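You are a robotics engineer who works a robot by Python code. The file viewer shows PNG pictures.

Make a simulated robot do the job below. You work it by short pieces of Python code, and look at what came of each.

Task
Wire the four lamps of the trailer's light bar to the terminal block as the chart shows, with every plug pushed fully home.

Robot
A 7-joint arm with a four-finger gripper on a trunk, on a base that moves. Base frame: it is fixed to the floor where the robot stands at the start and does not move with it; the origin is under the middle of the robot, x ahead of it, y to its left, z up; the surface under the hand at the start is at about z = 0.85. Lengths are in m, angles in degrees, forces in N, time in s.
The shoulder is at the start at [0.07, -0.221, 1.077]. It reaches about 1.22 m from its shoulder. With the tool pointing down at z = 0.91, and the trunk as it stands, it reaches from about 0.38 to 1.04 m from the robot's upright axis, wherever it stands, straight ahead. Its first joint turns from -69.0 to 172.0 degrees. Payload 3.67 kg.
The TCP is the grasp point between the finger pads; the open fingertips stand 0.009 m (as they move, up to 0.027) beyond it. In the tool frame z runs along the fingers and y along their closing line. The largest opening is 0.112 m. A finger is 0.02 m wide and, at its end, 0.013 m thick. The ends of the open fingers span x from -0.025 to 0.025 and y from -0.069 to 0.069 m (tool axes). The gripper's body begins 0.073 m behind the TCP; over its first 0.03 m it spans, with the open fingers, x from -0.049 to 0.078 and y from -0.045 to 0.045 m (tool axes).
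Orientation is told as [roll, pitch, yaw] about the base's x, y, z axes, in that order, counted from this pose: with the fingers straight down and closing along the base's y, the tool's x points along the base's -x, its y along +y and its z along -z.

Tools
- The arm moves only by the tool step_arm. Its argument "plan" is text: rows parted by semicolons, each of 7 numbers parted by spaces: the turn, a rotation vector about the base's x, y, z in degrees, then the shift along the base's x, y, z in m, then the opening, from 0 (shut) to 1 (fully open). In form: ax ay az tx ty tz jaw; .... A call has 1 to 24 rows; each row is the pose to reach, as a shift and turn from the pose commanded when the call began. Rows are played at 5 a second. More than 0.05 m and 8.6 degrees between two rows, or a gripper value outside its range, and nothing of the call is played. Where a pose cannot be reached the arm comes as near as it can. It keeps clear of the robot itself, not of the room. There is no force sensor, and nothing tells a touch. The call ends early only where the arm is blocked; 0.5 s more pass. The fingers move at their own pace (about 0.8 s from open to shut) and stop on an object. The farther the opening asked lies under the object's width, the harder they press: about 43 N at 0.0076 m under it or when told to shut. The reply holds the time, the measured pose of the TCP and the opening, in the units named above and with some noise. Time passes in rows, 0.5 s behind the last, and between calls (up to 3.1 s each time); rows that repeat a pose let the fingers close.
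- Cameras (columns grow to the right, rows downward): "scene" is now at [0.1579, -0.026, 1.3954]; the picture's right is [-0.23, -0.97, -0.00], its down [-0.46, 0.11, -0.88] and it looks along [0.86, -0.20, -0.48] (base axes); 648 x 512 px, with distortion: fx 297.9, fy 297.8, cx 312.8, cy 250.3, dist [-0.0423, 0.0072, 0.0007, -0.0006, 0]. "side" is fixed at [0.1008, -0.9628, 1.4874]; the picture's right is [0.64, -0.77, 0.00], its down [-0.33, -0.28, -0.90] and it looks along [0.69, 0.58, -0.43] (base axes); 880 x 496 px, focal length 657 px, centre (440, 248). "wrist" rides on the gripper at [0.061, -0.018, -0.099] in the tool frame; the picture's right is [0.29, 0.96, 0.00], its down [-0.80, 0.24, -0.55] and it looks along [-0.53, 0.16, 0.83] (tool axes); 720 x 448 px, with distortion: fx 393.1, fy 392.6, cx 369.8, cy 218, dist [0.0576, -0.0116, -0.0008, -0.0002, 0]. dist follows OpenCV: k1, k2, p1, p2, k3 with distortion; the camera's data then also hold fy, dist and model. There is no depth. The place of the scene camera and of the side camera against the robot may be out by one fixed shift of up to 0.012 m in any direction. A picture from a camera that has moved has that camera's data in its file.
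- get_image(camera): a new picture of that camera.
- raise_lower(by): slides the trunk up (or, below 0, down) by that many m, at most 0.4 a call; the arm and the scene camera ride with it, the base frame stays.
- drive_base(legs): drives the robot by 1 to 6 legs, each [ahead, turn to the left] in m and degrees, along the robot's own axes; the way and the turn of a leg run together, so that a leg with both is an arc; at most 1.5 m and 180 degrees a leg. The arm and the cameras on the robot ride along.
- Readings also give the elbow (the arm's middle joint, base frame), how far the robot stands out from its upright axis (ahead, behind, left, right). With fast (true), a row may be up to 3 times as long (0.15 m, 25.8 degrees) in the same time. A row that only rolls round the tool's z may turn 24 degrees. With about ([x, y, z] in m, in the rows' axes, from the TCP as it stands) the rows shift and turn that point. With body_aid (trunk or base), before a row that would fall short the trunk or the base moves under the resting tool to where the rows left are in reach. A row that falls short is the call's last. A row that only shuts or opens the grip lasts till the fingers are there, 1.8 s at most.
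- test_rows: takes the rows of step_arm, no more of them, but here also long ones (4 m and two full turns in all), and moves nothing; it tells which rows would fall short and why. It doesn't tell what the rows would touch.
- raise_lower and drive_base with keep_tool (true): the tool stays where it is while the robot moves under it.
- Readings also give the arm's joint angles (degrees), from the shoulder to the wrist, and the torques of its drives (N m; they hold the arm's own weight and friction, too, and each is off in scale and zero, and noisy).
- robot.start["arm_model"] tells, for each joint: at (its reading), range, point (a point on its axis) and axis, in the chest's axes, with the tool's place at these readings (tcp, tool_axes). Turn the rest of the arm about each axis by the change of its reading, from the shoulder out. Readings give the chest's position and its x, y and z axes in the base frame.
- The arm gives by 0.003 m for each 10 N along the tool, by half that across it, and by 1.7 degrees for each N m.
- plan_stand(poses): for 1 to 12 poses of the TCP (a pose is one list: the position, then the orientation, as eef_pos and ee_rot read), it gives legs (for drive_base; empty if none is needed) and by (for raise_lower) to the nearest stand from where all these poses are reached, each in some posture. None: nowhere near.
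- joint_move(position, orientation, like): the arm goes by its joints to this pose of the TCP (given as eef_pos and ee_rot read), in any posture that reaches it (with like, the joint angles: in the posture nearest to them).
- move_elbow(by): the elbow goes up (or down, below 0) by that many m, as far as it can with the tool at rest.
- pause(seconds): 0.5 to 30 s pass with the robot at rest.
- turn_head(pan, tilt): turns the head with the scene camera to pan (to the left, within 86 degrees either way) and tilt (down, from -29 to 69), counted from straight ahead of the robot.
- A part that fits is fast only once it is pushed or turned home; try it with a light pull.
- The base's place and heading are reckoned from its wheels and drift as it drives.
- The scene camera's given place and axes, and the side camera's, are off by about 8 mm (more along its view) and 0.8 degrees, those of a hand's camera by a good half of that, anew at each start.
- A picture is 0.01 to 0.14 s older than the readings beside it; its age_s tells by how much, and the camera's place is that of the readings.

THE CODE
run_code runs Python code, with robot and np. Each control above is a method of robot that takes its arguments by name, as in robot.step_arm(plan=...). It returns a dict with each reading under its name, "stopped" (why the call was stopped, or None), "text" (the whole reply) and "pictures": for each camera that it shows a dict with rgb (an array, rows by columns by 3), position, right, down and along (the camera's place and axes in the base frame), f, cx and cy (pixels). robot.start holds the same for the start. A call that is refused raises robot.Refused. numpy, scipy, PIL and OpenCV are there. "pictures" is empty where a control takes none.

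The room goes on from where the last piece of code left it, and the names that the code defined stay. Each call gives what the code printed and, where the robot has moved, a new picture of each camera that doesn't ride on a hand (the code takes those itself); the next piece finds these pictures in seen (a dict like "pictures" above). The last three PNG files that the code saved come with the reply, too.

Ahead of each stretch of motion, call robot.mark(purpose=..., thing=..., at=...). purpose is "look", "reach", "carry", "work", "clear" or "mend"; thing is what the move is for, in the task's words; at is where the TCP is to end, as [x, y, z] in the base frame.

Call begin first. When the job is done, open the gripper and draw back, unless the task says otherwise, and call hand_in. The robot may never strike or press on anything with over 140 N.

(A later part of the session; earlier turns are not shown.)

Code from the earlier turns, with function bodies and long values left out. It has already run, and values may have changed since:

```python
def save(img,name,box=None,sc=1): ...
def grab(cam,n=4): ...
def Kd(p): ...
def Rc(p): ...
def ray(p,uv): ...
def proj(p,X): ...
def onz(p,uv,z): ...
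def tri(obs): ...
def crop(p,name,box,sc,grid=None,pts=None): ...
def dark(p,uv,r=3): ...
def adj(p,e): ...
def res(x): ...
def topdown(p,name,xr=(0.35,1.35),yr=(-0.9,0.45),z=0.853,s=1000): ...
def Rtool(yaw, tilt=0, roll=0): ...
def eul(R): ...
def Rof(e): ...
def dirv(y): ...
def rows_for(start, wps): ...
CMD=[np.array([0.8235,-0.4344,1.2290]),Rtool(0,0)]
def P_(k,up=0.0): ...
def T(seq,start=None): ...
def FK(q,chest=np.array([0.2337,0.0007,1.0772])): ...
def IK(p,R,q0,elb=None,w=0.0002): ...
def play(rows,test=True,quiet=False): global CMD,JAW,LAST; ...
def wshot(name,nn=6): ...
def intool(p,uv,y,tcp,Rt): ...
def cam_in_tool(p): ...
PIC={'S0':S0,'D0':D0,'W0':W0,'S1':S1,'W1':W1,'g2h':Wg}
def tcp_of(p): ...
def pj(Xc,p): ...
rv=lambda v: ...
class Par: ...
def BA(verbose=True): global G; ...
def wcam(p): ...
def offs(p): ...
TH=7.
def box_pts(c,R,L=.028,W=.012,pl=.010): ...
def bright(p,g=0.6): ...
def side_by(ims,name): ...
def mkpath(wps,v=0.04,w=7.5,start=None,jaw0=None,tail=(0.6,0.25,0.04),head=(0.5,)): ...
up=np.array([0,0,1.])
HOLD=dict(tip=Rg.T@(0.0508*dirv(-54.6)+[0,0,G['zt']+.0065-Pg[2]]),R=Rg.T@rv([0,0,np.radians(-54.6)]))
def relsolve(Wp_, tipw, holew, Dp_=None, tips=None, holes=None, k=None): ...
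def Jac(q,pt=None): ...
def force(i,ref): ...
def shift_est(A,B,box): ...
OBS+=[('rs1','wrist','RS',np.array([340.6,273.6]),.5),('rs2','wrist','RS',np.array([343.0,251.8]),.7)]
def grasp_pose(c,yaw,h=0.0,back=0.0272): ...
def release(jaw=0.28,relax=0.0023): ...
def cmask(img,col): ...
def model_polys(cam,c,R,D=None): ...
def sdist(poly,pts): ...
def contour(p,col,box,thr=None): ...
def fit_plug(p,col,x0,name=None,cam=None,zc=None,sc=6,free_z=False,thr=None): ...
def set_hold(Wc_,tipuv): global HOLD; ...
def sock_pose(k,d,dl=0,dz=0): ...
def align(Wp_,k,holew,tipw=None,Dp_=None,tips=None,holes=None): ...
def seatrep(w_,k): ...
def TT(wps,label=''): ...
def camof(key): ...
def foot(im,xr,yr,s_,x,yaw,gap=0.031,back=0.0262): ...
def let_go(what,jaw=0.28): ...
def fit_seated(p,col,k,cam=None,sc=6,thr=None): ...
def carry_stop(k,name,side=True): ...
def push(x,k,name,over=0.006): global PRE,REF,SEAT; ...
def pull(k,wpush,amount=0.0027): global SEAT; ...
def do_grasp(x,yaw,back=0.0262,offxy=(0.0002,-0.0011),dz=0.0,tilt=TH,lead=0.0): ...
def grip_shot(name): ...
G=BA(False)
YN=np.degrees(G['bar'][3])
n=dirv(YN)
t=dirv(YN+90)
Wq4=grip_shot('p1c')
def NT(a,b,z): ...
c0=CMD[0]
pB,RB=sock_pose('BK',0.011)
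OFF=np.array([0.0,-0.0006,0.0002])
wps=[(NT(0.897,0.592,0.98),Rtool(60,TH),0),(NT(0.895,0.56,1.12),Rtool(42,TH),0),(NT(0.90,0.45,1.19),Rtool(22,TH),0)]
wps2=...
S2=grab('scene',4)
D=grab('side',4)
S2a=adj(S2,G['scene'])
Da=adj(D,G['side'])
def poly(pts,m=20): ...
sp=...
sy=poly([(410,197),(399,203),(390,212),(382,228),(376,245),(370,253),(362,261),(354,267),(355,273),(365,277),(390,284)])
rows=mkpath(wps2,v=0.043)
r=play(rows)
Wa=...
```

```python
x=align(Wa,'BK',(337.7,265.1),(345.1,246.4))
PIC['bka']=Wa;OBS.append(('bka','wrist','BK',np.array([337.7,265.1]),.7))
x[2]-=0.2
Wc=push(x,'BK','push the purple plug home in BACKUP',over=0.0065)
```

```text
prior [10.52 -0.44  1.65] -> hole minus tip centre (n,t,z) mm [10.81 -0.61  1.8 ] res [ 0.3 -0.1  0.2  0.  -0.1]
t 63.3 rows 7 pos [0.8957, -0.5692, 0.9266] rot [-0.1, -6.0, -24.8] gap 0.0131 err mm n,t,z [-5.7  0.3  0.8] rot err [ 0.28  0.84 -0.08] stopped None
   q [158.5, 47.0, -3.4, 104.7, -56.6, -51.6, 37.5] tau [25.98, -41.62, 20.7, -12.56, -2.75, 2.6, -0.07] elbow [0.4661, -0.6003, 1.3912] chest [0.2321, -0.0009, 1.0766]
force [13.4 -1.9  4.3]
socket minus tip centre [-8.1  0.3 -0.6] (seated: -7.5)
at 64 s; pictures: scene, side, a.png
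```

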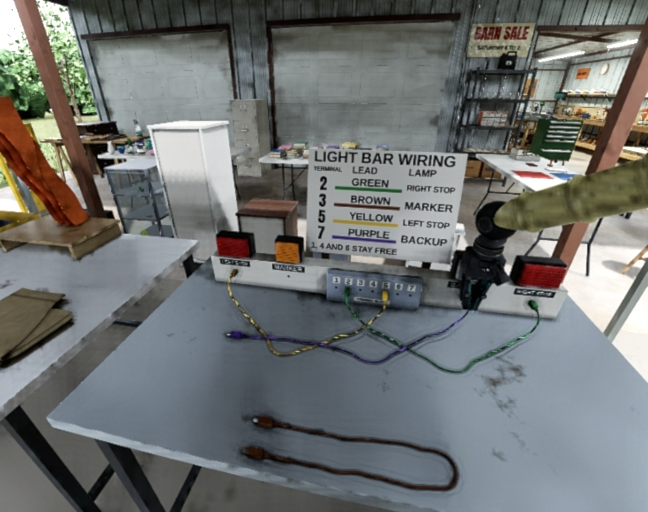

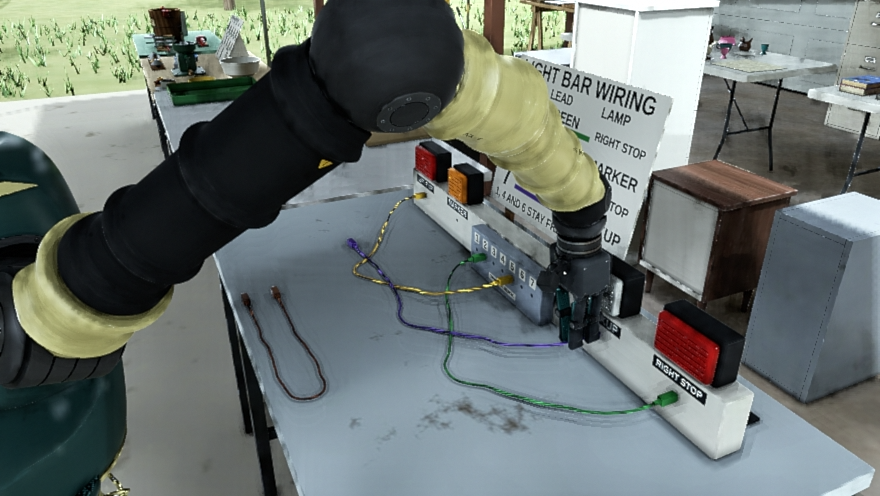

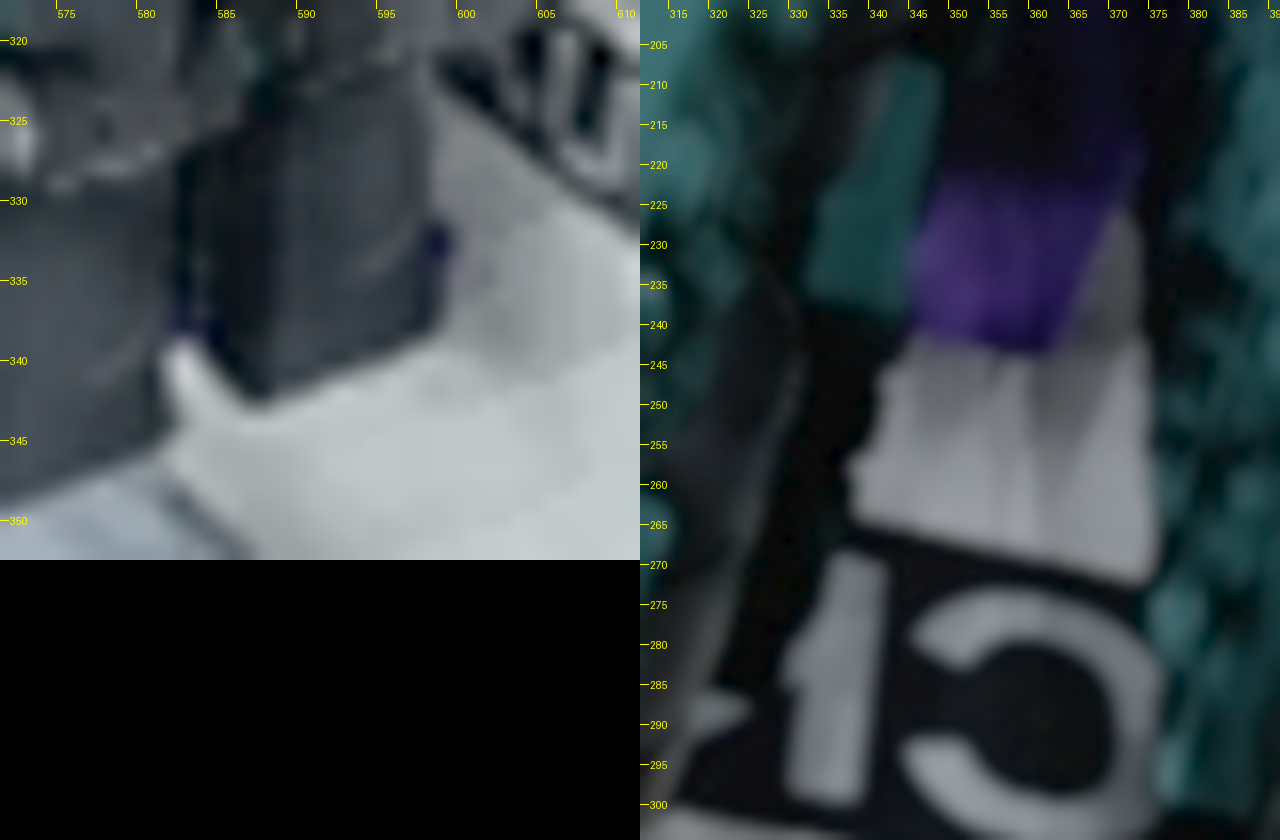

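```python
Wf=pull('BK',Wc)
S2=grab('scene',8);S2a=adj(S2,G['scene']);D=grab('side',8);Da=adj(D,G['side'])
c=onz(S2a,(234,335),G['zt']+.0065);print(c,onz(Da,(352,244),G['zt']+.0065))
xP2,im2=fit_plug(S2,'P',[c[0],c[1],np.radians(70)],cam=S2a,sc=10)
xr,yr=(0.88,1.06),(-0.08,0.12);ims=[]
for cam in (S2a,Da):
    im=topdown(cam,None,xr,yr,G['zt']+.004,3500);foot(im,xr,yr,3500,xP2,np.degrees(xP2[2]));ims.append(im)
side_by(ims,'b.png');side_by([im2,crop(D,None,(335,225,385,275),12,10)],'c.png')
```

```text
t 64.3 rows 3 pos [0.8954, -0.5699, 0.9245] rot [-0.1, -7.4, -24.9] gap 0.0131 err mm n,t,z [ 3.2 -0.5 -1.3] rot err [-0.31 -0.43 -0.18] stopped None
   q [159.5, 46.7, -4.4, 106.0, -57.7, -49.9, 38.5] tau [22.38, -39.26, 16.29, -3.52, 1.23, -1.72, -0.01] elbow [0.4631, -0.6024, 1.3984] chest [0.2346, 0.0004, 1.0773]
force [-11.3   0.    5.2]
socket minus tip centre [-8.4  0.4  0.4] (seated: -7.5)
face shift px (array([-0.26,  1.02]), 0.996) plug shift (array([0.02, 0.06]), 0.998)
[0.9727 0.0332 0.8572] [0.9681 0.0214 0.8572]
fit [0.9742 0.0277] yaw 67.98 grow 0.99 rms 0.61 36
at 64 s; pictures: scene, side, a.png, b.png, c.png
```

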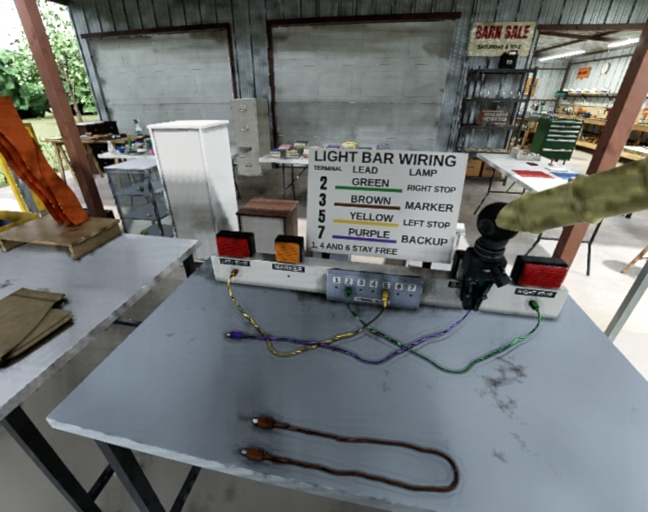

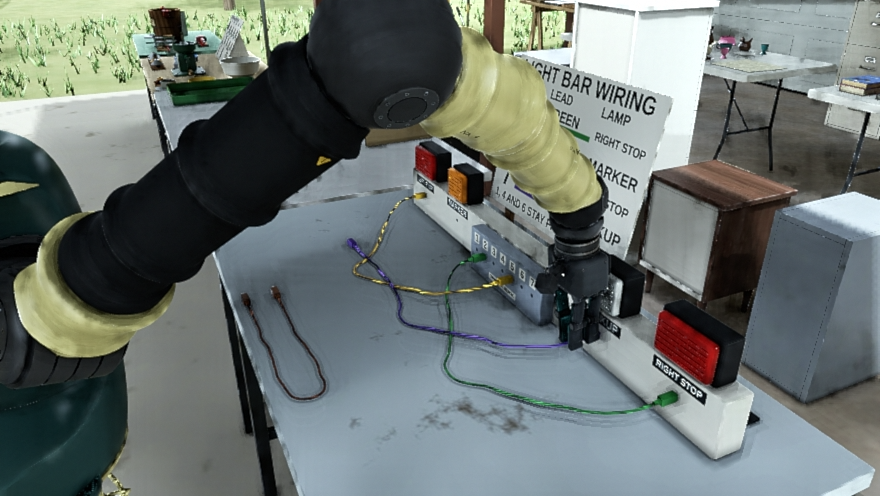

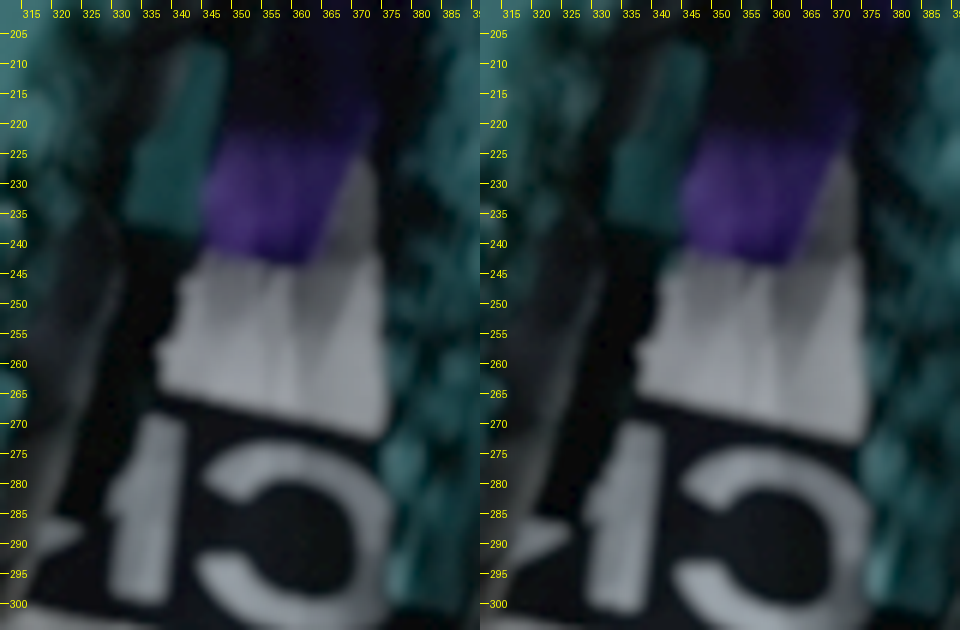

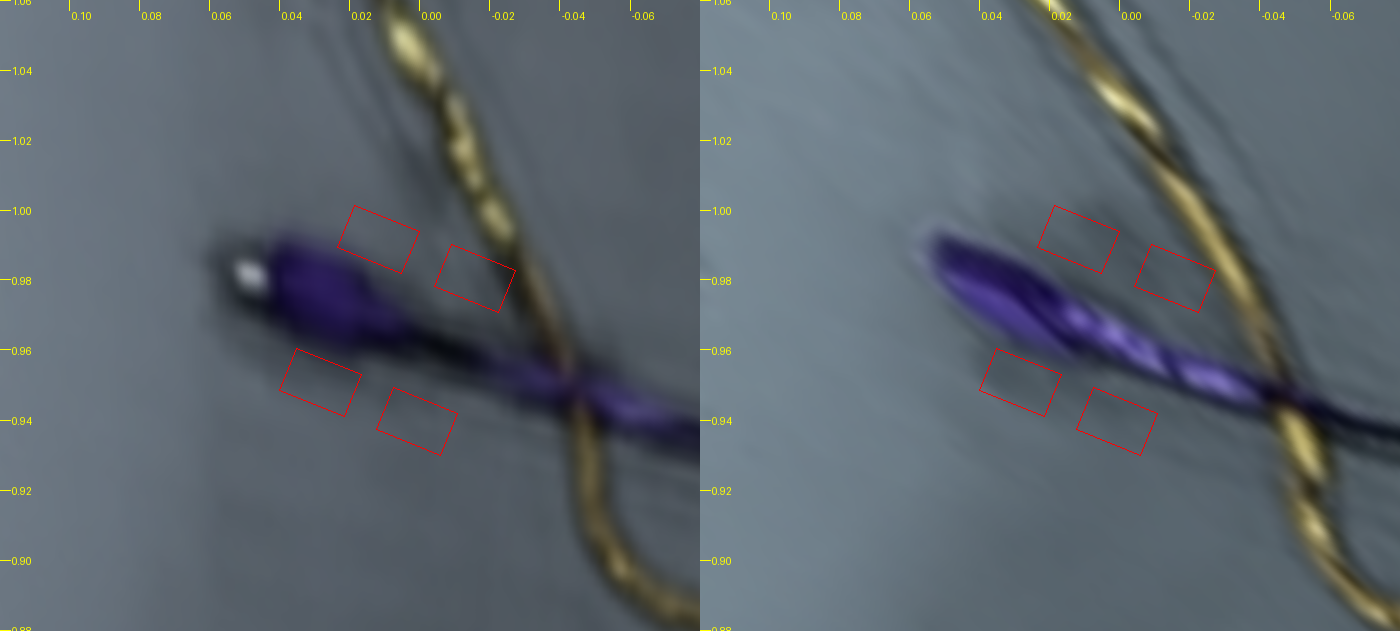

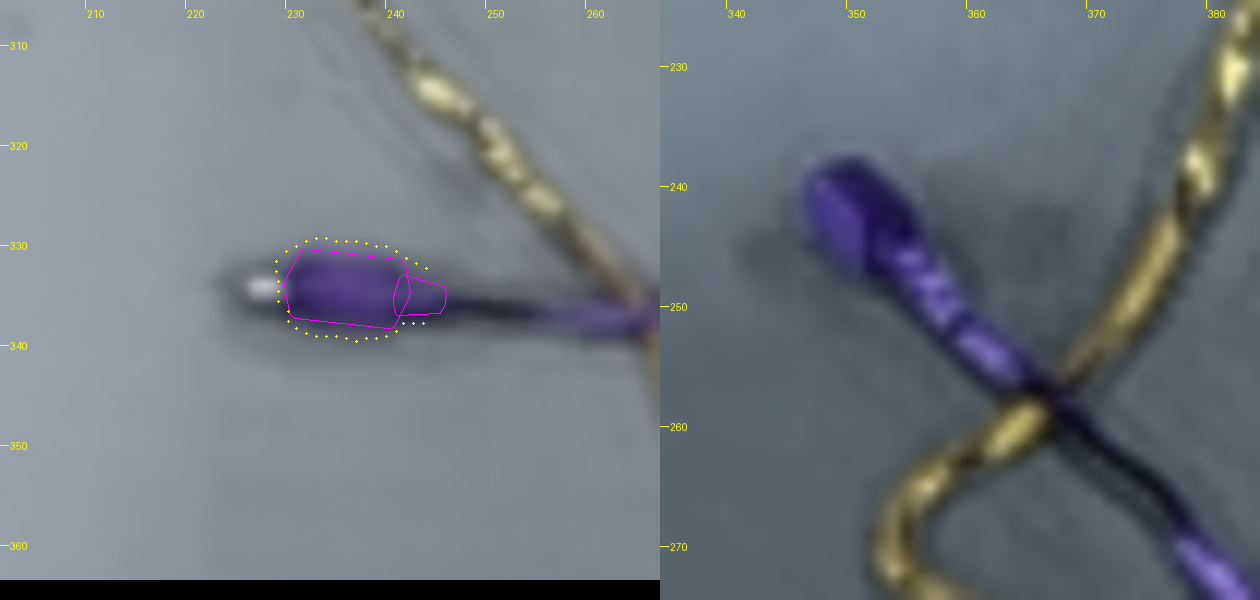

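```python
r=play(let_go('purple plug in BACKUP'),quiet=True)
Wr=wshot('bkr',8)
p,R=grasp_pose(xP2,72,0.028,back=0.0262);OFF=np.array([0.0003,0.0,0.0004]);c0=CMD[0]
robot.mark(purpose='reach',thing='purple lead, second plug',at=[float(v) for v in grasp_pose(xP2,72)[0]])
r=play(mkpath([(c0*0.75+p*0.25-0.035*n+0.035*up,Rtool(0,TH),0.28),(c0*0.15+p*0.85-0.008*n+0.03*up,Rtool(58,TH),0.28),(p-OFF,R,0.28)],v=0.045,w=8))
if r:
    Wh=wshot('p2h',8);print(offs(Wh));xP,b=fit_plug(Wh,'P',[xP2[0],xP2[1],np.radians(72)])
    side_by([fit_seated(Wr,'P','BK'),b],'a.png');crop(bright(Wh),'b.png',(240,0,520,280),4,20)
```

```text
t 65.8 rows 4 pos [0.8873, -0.5656, 0.9544] rot [-0.1, -6.9, -24.8] gap 0.0308 err mm n,t,z [ 1.2  0.  -1.4] rot err [-0.1   0.02 -0.08] stopped None
t 69.3 rows 16 pos [0.9669, 0.0049, 0.9073] rot [0.2, -7.1, 71.5] gap 0.0308 err mm n,t,z [0.1 2.4 0.3] rot err [ 0.16  0.16 -0.48] stopped None
   q [127.5, 18.9, 45.7, 102.1, -53.7, -51.6, -14.0] tau [35.37, -1.81, 18.77, -5.66, 0.01, 0.27, 0.02] elbow [0.7138, -0.3645, 1.3608] chest [0.2335, 0.0002, 1.0763]
(array([0.0004, 0.0013, 0.0003]), array([ 0.0814,  0.2148, -0.4265]))
fit [0.9741 0.031 ] yaw 69.05 grow -0.02 rms 0.66 163
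BK gap mm 1.13 roll 0 lat 0.54 grow 0.12 0.08
at 69 s; pictures: scene, side, a.png, b.png
```

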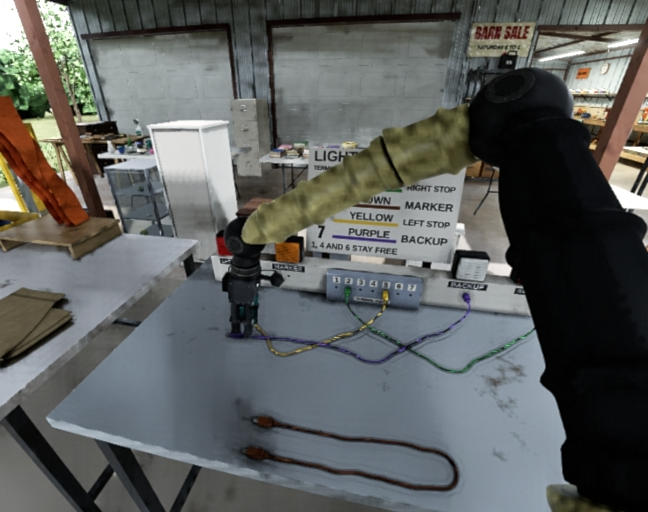

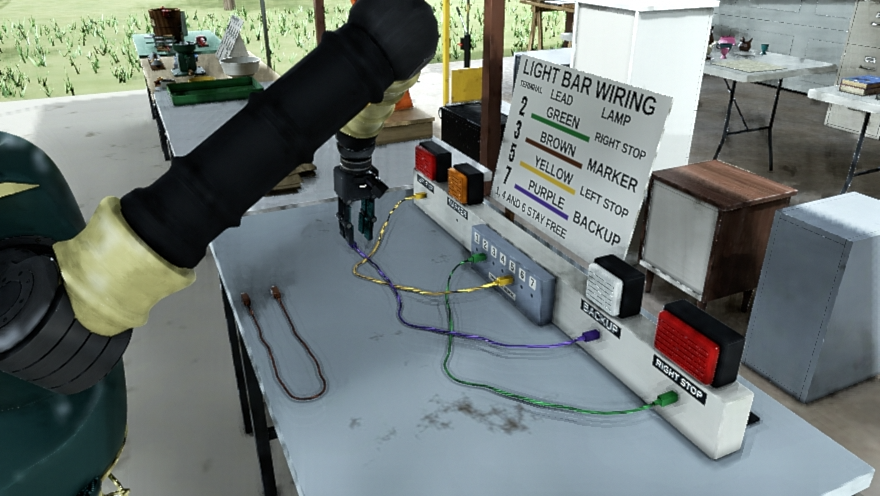

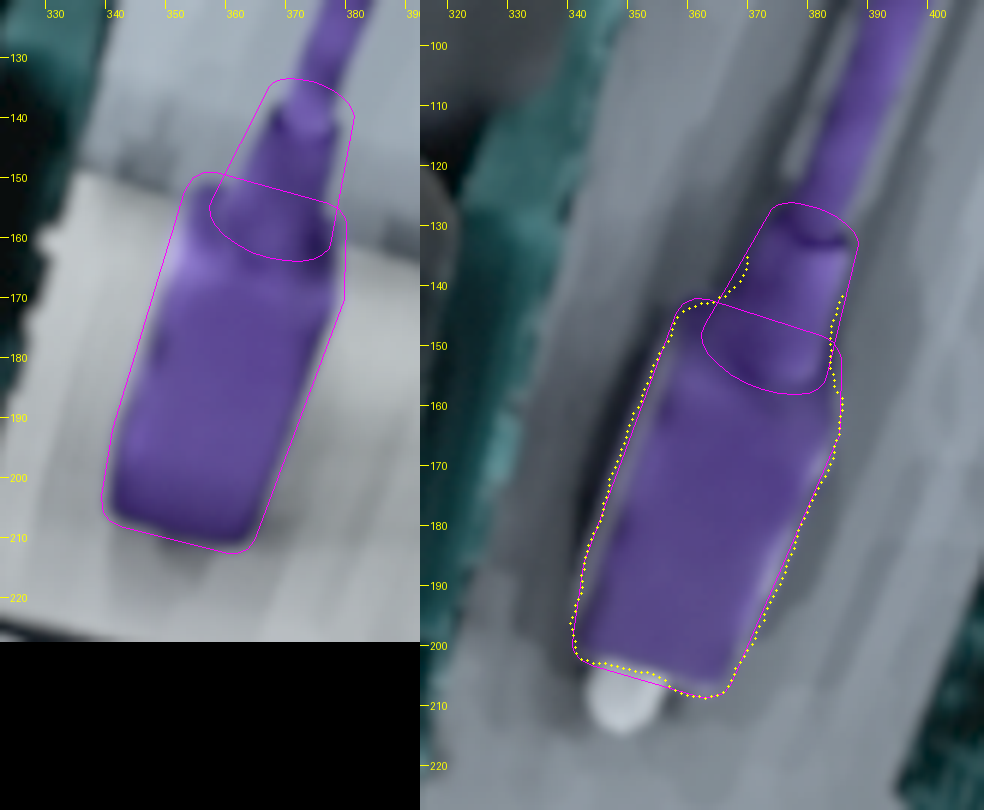

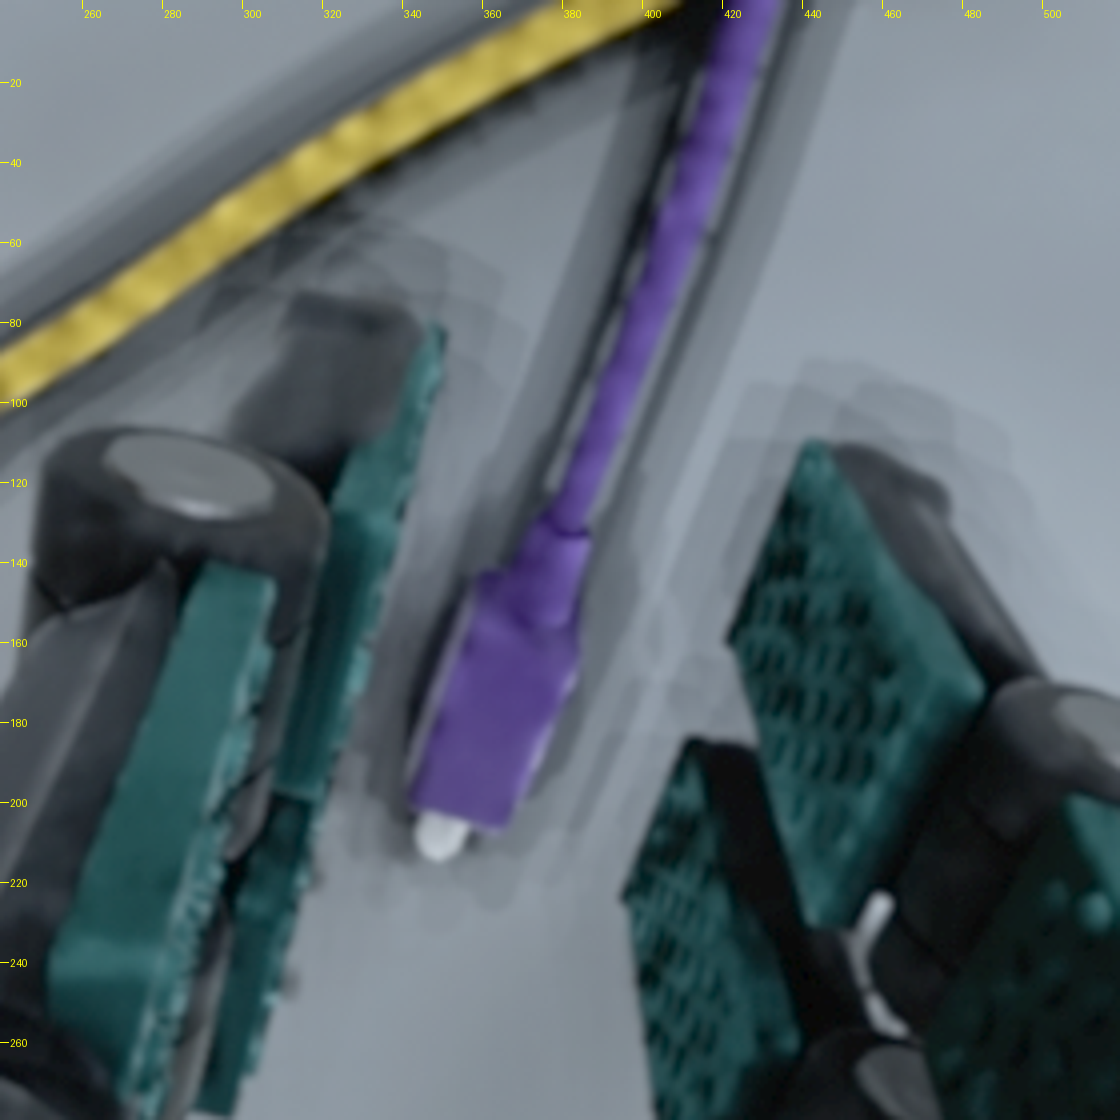

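```python
r=do_grasp(xP,69.3,back=0.0262,offxy=(0.0005,0.0008),lead=0.002)
Wq5=grip_shot('p2c')
```

```text
t 70.7 rows 4 pos [0.9637, 0.0062, 0.8793] rot [0.3, -7.1, 69.2] gap 0.0133 err mm n,t,z [-0.7  0.2  0.1] rot err [ 0.2   0.24 -0.06] stopped None
   q [126.3, 17.9, 44.2, 102.5, -54.9, -48.8, -10.9] tau [35.14, -2.33, 18.39, -5.68, 0.03, 0.14, -0.06] elbow [0.7235, -0.357, 1.3545] chest [0.2329, 0.0011, 1.0762]
(array([ 0.    , -0.0001,  0.0001]), array([ 0.1422,  0.2197, -0.0028])) [0.9643 0.0056 0.8793]
at 71 s; pictures: scene, side, a.png
```

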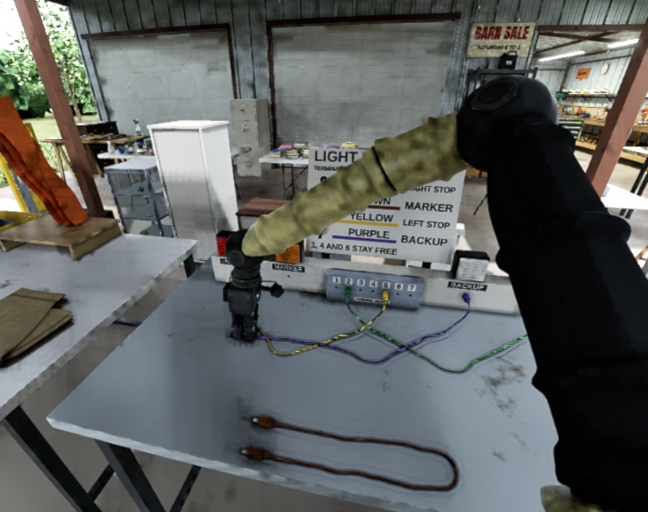

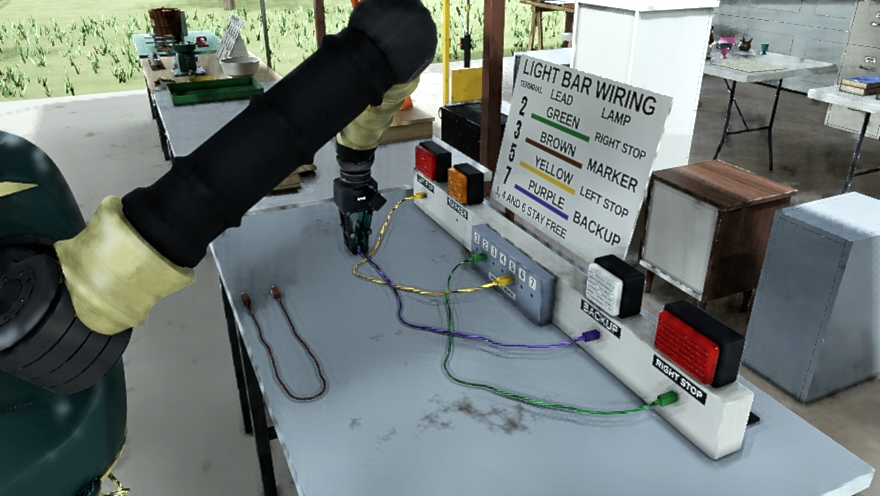

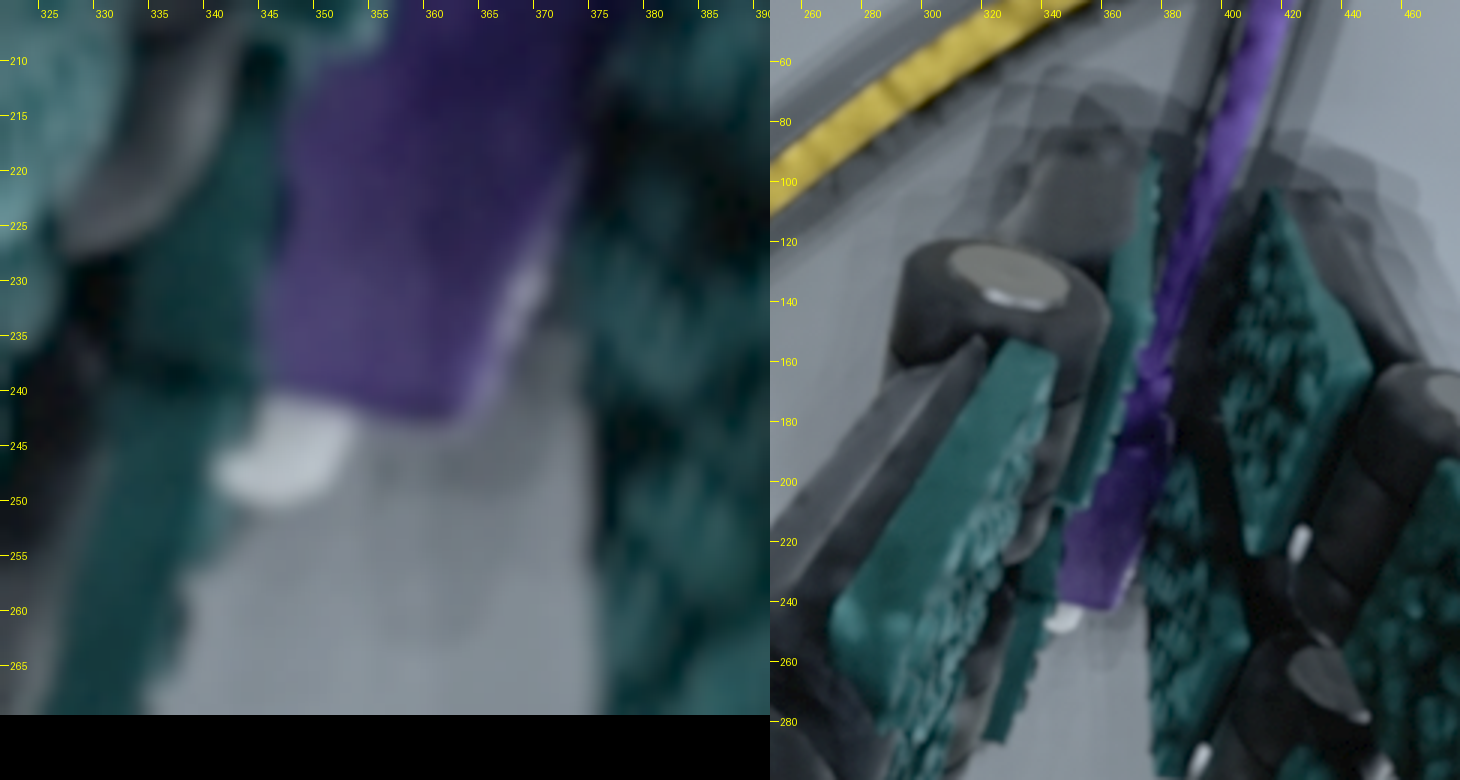

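```python
G=BA(False);YN=np.degrees(G['bar'][3]);n=dirv(YN);t=dirv(YN+90);print(YN,G['zt'],G['sock']['T4'],G['M'])
set_hold(Wq5,(346.4,244.7))
p,R=sock_pose('T7',0.011);OFF=np.array([0.0005,-0.0004,-0.0003]);c0=CMD[0];print(c0@n,c0@t,p@n,p@t)
robot.mark(purpose='carry',thing='purple plug to terminal 7',at=[float(v) for v in sock_pose('T7',0)[0]])
rows=mkpath([(c0+0.05*up-0.01*t+0.003*n,Rtool(64,TH),0),(NT(0.915,0.24,1.0),Rtool(25,TH),0),(NT(0.962,0.05,0.968),Rtool(-13,TH),0),(p-OFF-0.02*n+0.003*t+0.009*up,Rtool(YN+1,HOLD['tilt']),0),(p-OFF-0.007*n+0.0005*up,R,0),(p-OFF,R,0)],v=0.042,w=7.8)
r=play(rows)
if r: Wa,Dr=carry_stop('T7','t7a')
```

```text
-24.72531458832894 0.8506105830111549 [ 1.0096 -0.3469  0.8995] [ 0.0606 -0.0193 -0.1056]
hold {'tip': array([-0.0429,  0.    ,  0.0291]), 'tilt': np.float64(7.0552711131206225), 'uv': array([346.4, 244.7]), 'zg': np.float64(0.8793250930117522)}
0.8735005303072403 0.4085439745782582 1.004996178734724 0.005128312265260291
t 74.3 rows 16 pos [0.9144, -0.415, 0.9232] rot [-0.1, -7.2, -24.9] gap 0.0133 err mm n,t,z [-0.2  0.2 -0.3] rot err [-0.15 -0.09 -0.19] stopped None
   q [153.2, 33.8, 3.5, 112.3, -52.3, -43.1, 50.3] tau [26.08, -26.51, 12.22, -6.49, -0.21, 0.14, 0.01] elbow [0.5287, -0.5085, 1.4441] chest [0.234, 0.0008, 1.0763]
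(array([0.0003, 0.0005, 0.0005]), array([-0.0882, -0.0399, -0.1596]))
[[339.1348 260.2756]
 [346.4    244.7   ]] [[531.2436 295.1896]
 [525.4351 296.0286]]
at 74 s; pictures: scene, side, a.png
```

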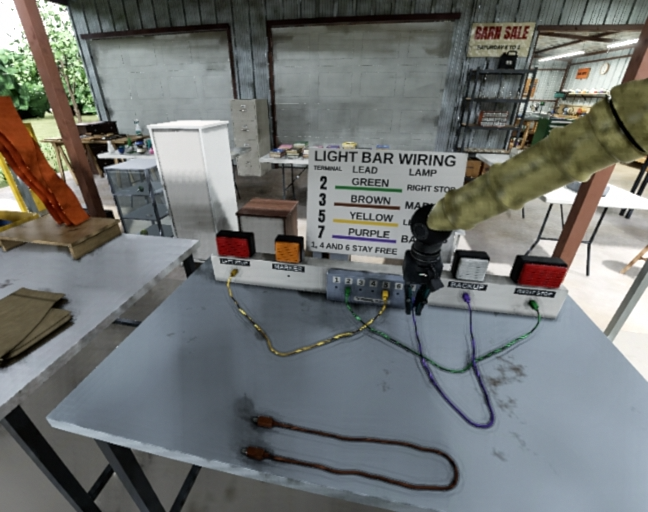

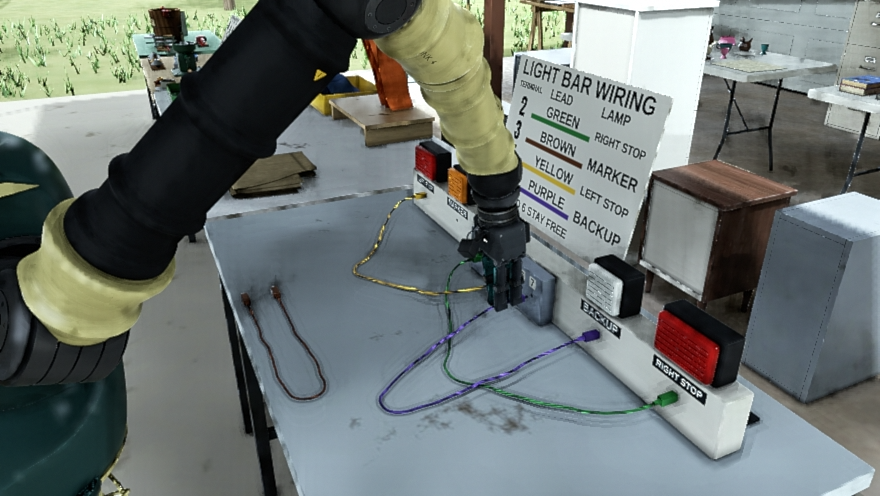

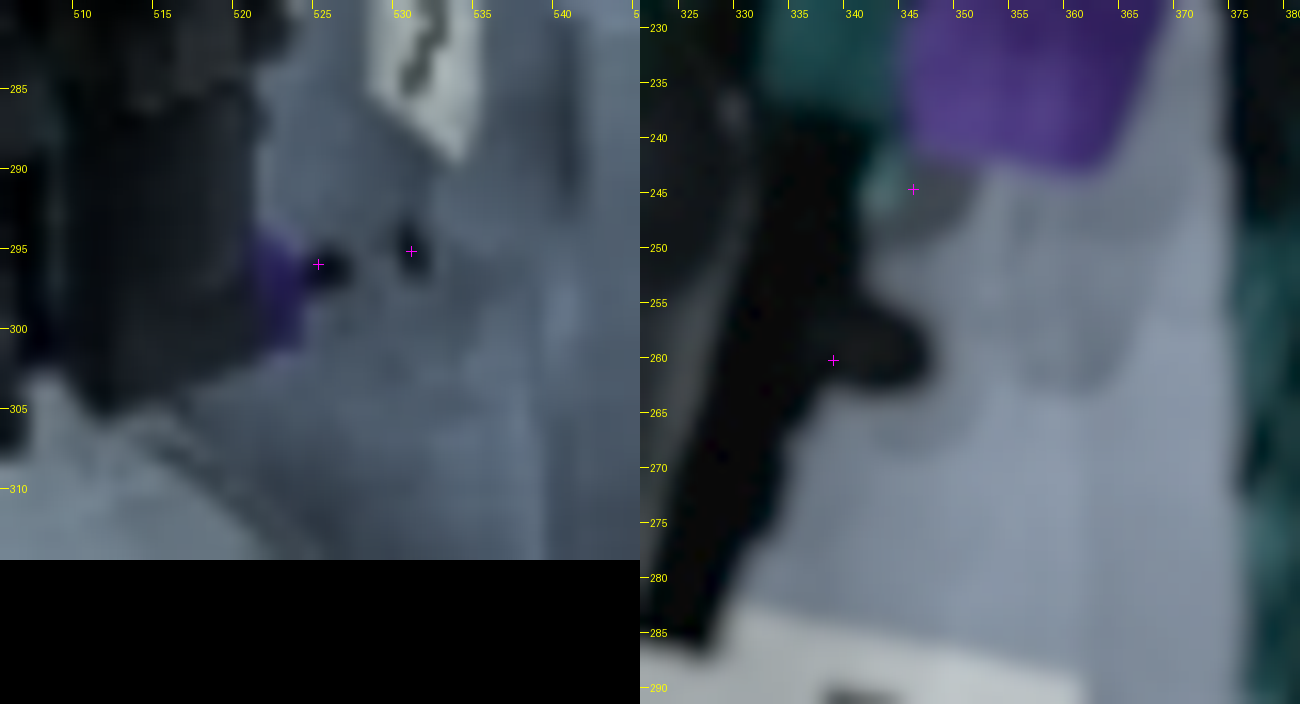

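```python
x=align(Wa,'T7',(341.7,258.5),None,Dr,(526.2,296.3),(531.35,295.2))
PIC['t7a']=Wa;OBS.append(('t7a','wrist','T7',np.array([341.7,258.5]),.7))
Wc=push(x,'T7','push the purple plug home in terminal 7',over=0.0068)
```

```text
prior [11.56 -0.6  -0.88] -> hole minus tip centre (n,t,z) mm [10.57  0.3  -1.21] res [-1.   0.5 -0.5 -0.1  0.5 -0.3  0.8]
t 75.9 rows 7 pos [0.9321, -0.4228, 0.9253] rot [0.1, -6.6, -25.0] gap 0.0133 err mm n,t,z [-6.   0.2  3.1] rot err [ 0.28  0.37 -0.26] stopped None
   q [151.2, 34.2, 4.5, 109.1, -50.8, -44.6, 48.1] tau [27.26, -26.17, 12.56, -14.92, -3.14, 2.85, -0.12] elbow [0.5409, -0.5106, 1.4391] chest [0.2325, 0.0009, 1.0757]
force [18.9 -1.  -2.5]
socket minus tip centre [-6.9 -0.  -1.2] (seated: -7.5)
at 76 s; pictures: scene, side, a.png
```

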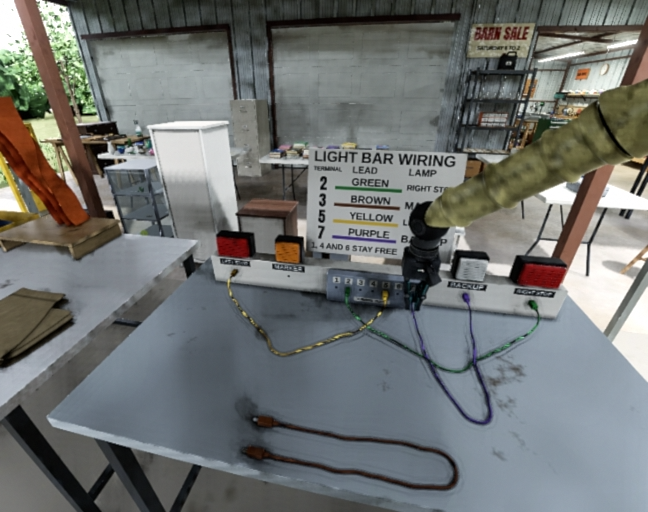

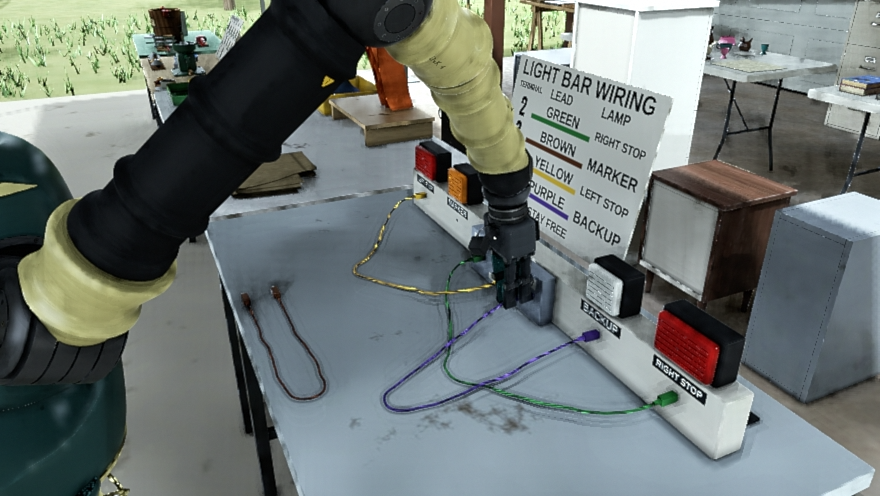

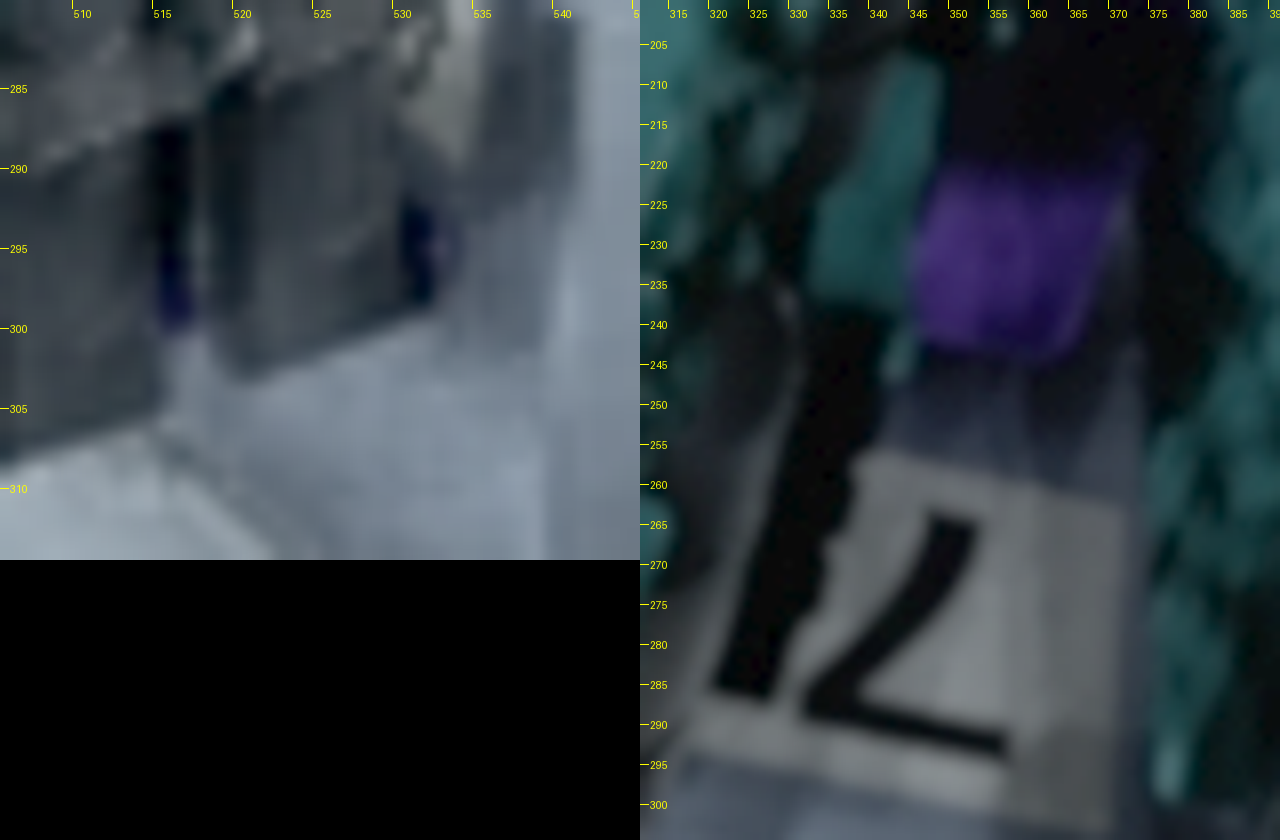

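```python
SEAT=SEAT+0.0015*up
Wf=pull('T7',Wc,0.0025)
S2=grab('scene',8);S2a=adj(S2,G['scene'])
xB1,im=fit_plug(S2,'B',G['pB1'],cam=S2a,sc=8);xB2,im2=fit_plug(S2,'B',G['pB2'],cam=S2a,sc=8);side_by([im,im2],'b.png');print(G['pB1'],G['pB2'])
```

```text
t 76.6 rows 3 pos [0.932, -0.4227, 0.925] rot [0.0, -7.0, -24.9] gap 0.0133 err mm n,t,z [2.7 0.3 1.3] rot err [ 0.02  0.05 -0.17] stopped None
   q [151.7, 33.9, 4.1, 109.8, -51.1, -43.9, 48.6] tau [26.96, -27.04, 14.83, -5.97, 0.35, 0.17, -0.13] elbow [0.5427, -0.5074, 1.4401] chest [0.2342, 0.0001, 1.0755]
force [-3.2  2.4  3. ]
socket minus tip centre [-7.1  0.2 -1.5] (seated: -7.5)
face shift px (array([-0.12,  0.39]), 0.997) plug shift (array([ 0.18, -0.  ]), 0.996)
fit [ 0.7053 -0.006 ] yaw 152.53 grow 0.28 rms 1.06 21
fit [0.6807 0.0019] yaw 66.75 grow 0.07 rms 0.32 48
[ 0.7316 -0.0191  1.1853] [0.6799 0.0031 1.1757]
at 77 s; pictures: scene, side, a.png, b.png
```

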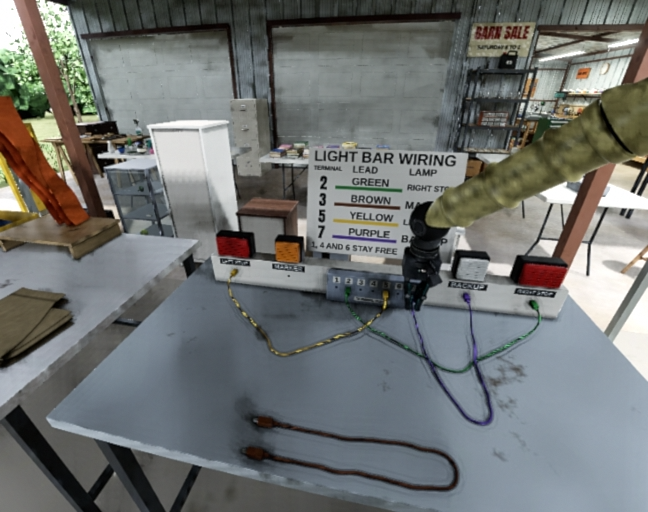

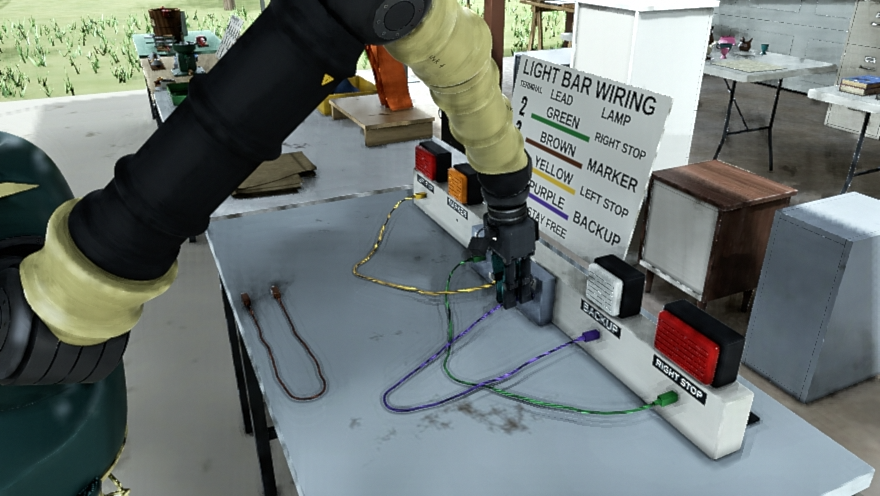

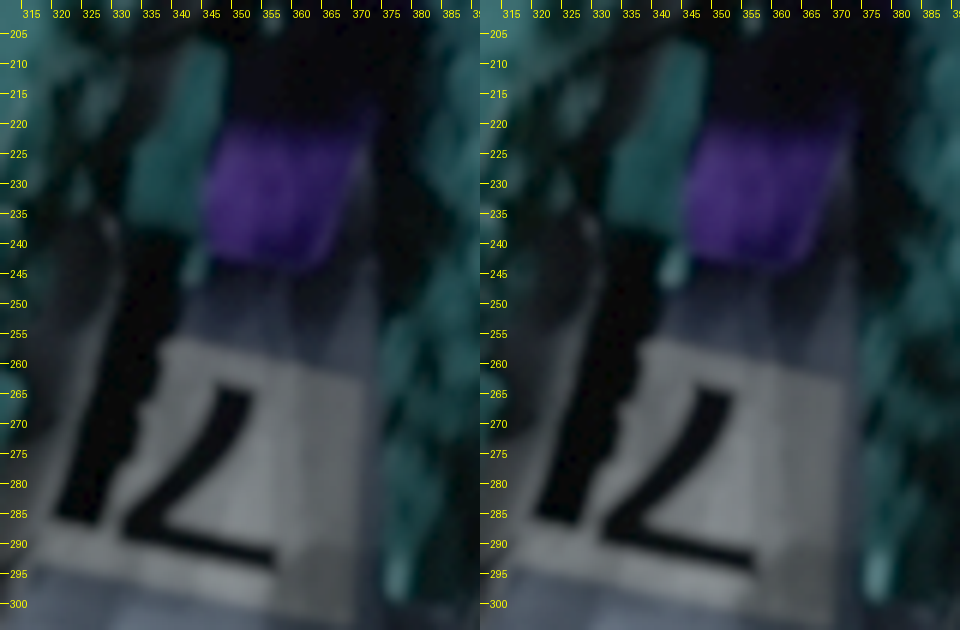

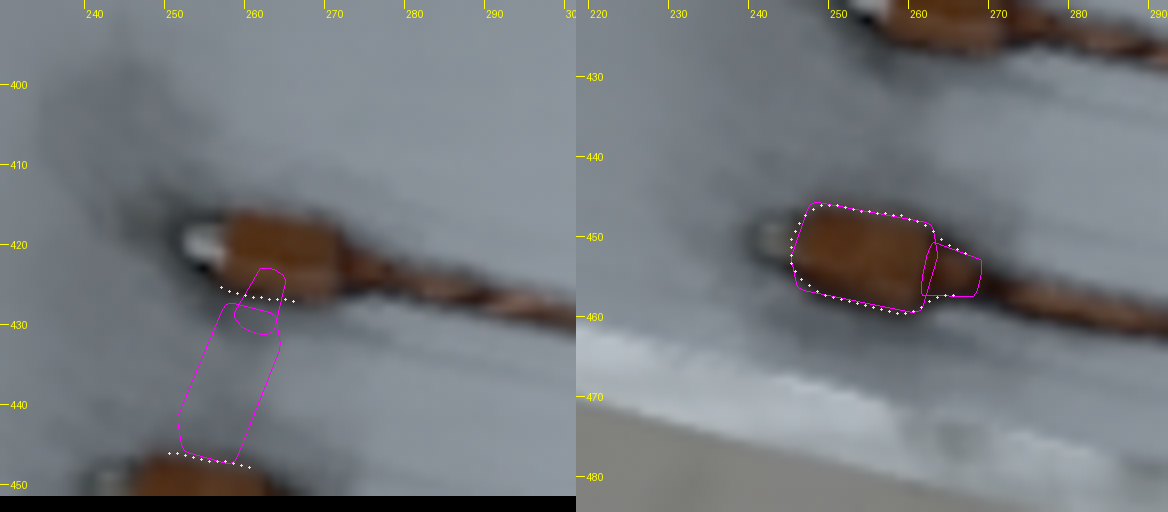

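```python
xB1=np.array([0.732,-0.0195,np.radians(66.5)])
p,R=grasp_pose(xB1,66.5,0.026,back=0.0262);OFF=np.array([0.0003,0.0005,0.0003])
lg=let_go('purple plug in terminal 7');c0=lg[-1][0]
wps=[(c0*0.7+p*0.3+0.03*up,Rtool(2,TH),0.28),(c0*0.15+p*0.85+0.028*up,Rtool(54,TH),0.28),(p-OFF,R,0.28)]
TT(lg+wps+[(*grasp_pose(xB1,66.5),0),(*sock_pose('T3',0),0),(*grasp_pose(xB2,66.5),0),(*sock_pose('MK',0),0)])
r=play(lg,quiet=True)
Wr=wshot('t7r',8)
robot.mark(purpose='reach',thing='brown lead, first plug',at=[float(v) for v in grasp_pose(xB1,66.5)[0]])
r=play(mkpath(wps,v=0.045,w=8))
if r:
    Wh=wshot('b1h',8);print(offs(Wh));xB,b=fit_plug(Wh,'B',xB1)
    side_by([fit_seated(Wr,'P','T7'),b],'a.png')
```

```text
every row is in reach
t 78.1 rows 4 pos [0.9237, -0.4183, 0.953] rot [0.0, -7.2, -25.0] gap 0.0308 err mm n,t,z [ 0.8  0.8 -0.7] rot err [-0.06 -0.13 -0.27] stopped None
t 81.4 rows 15 pos [0.7216, -0.0446, 0.9063] rot [-0.2, -7.1, 66.2] gap 0.0308 err mm n,t,z [ 0.6 -0.4  1.2] rot err [ 0.01 -0.22 -0.32] stopped None
   q [145.1, 22.3, 38.7, 136.9, -63.7, -36.7, 13.8] tau [23.69, -5.96, 12.04, -3.8, 0.0, 0.22, -0.08] elbow [0.6074, -0.3966, 1.4621] chest [0.2318, 0.0001, 1.0779]
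(array([ 0.0003, -0.0016,  0.0014]), array([-0.0839, -0.2329, -0.3149]))
fit [ 0.731  -0.0203] yaw 67.06 grow -0.83 rms 0.61 163
T7 gap mm 0.25 roll -4 lat -0.25 grow -0.79 0.08
at 81 s; pictures: scene, side, a.png
```

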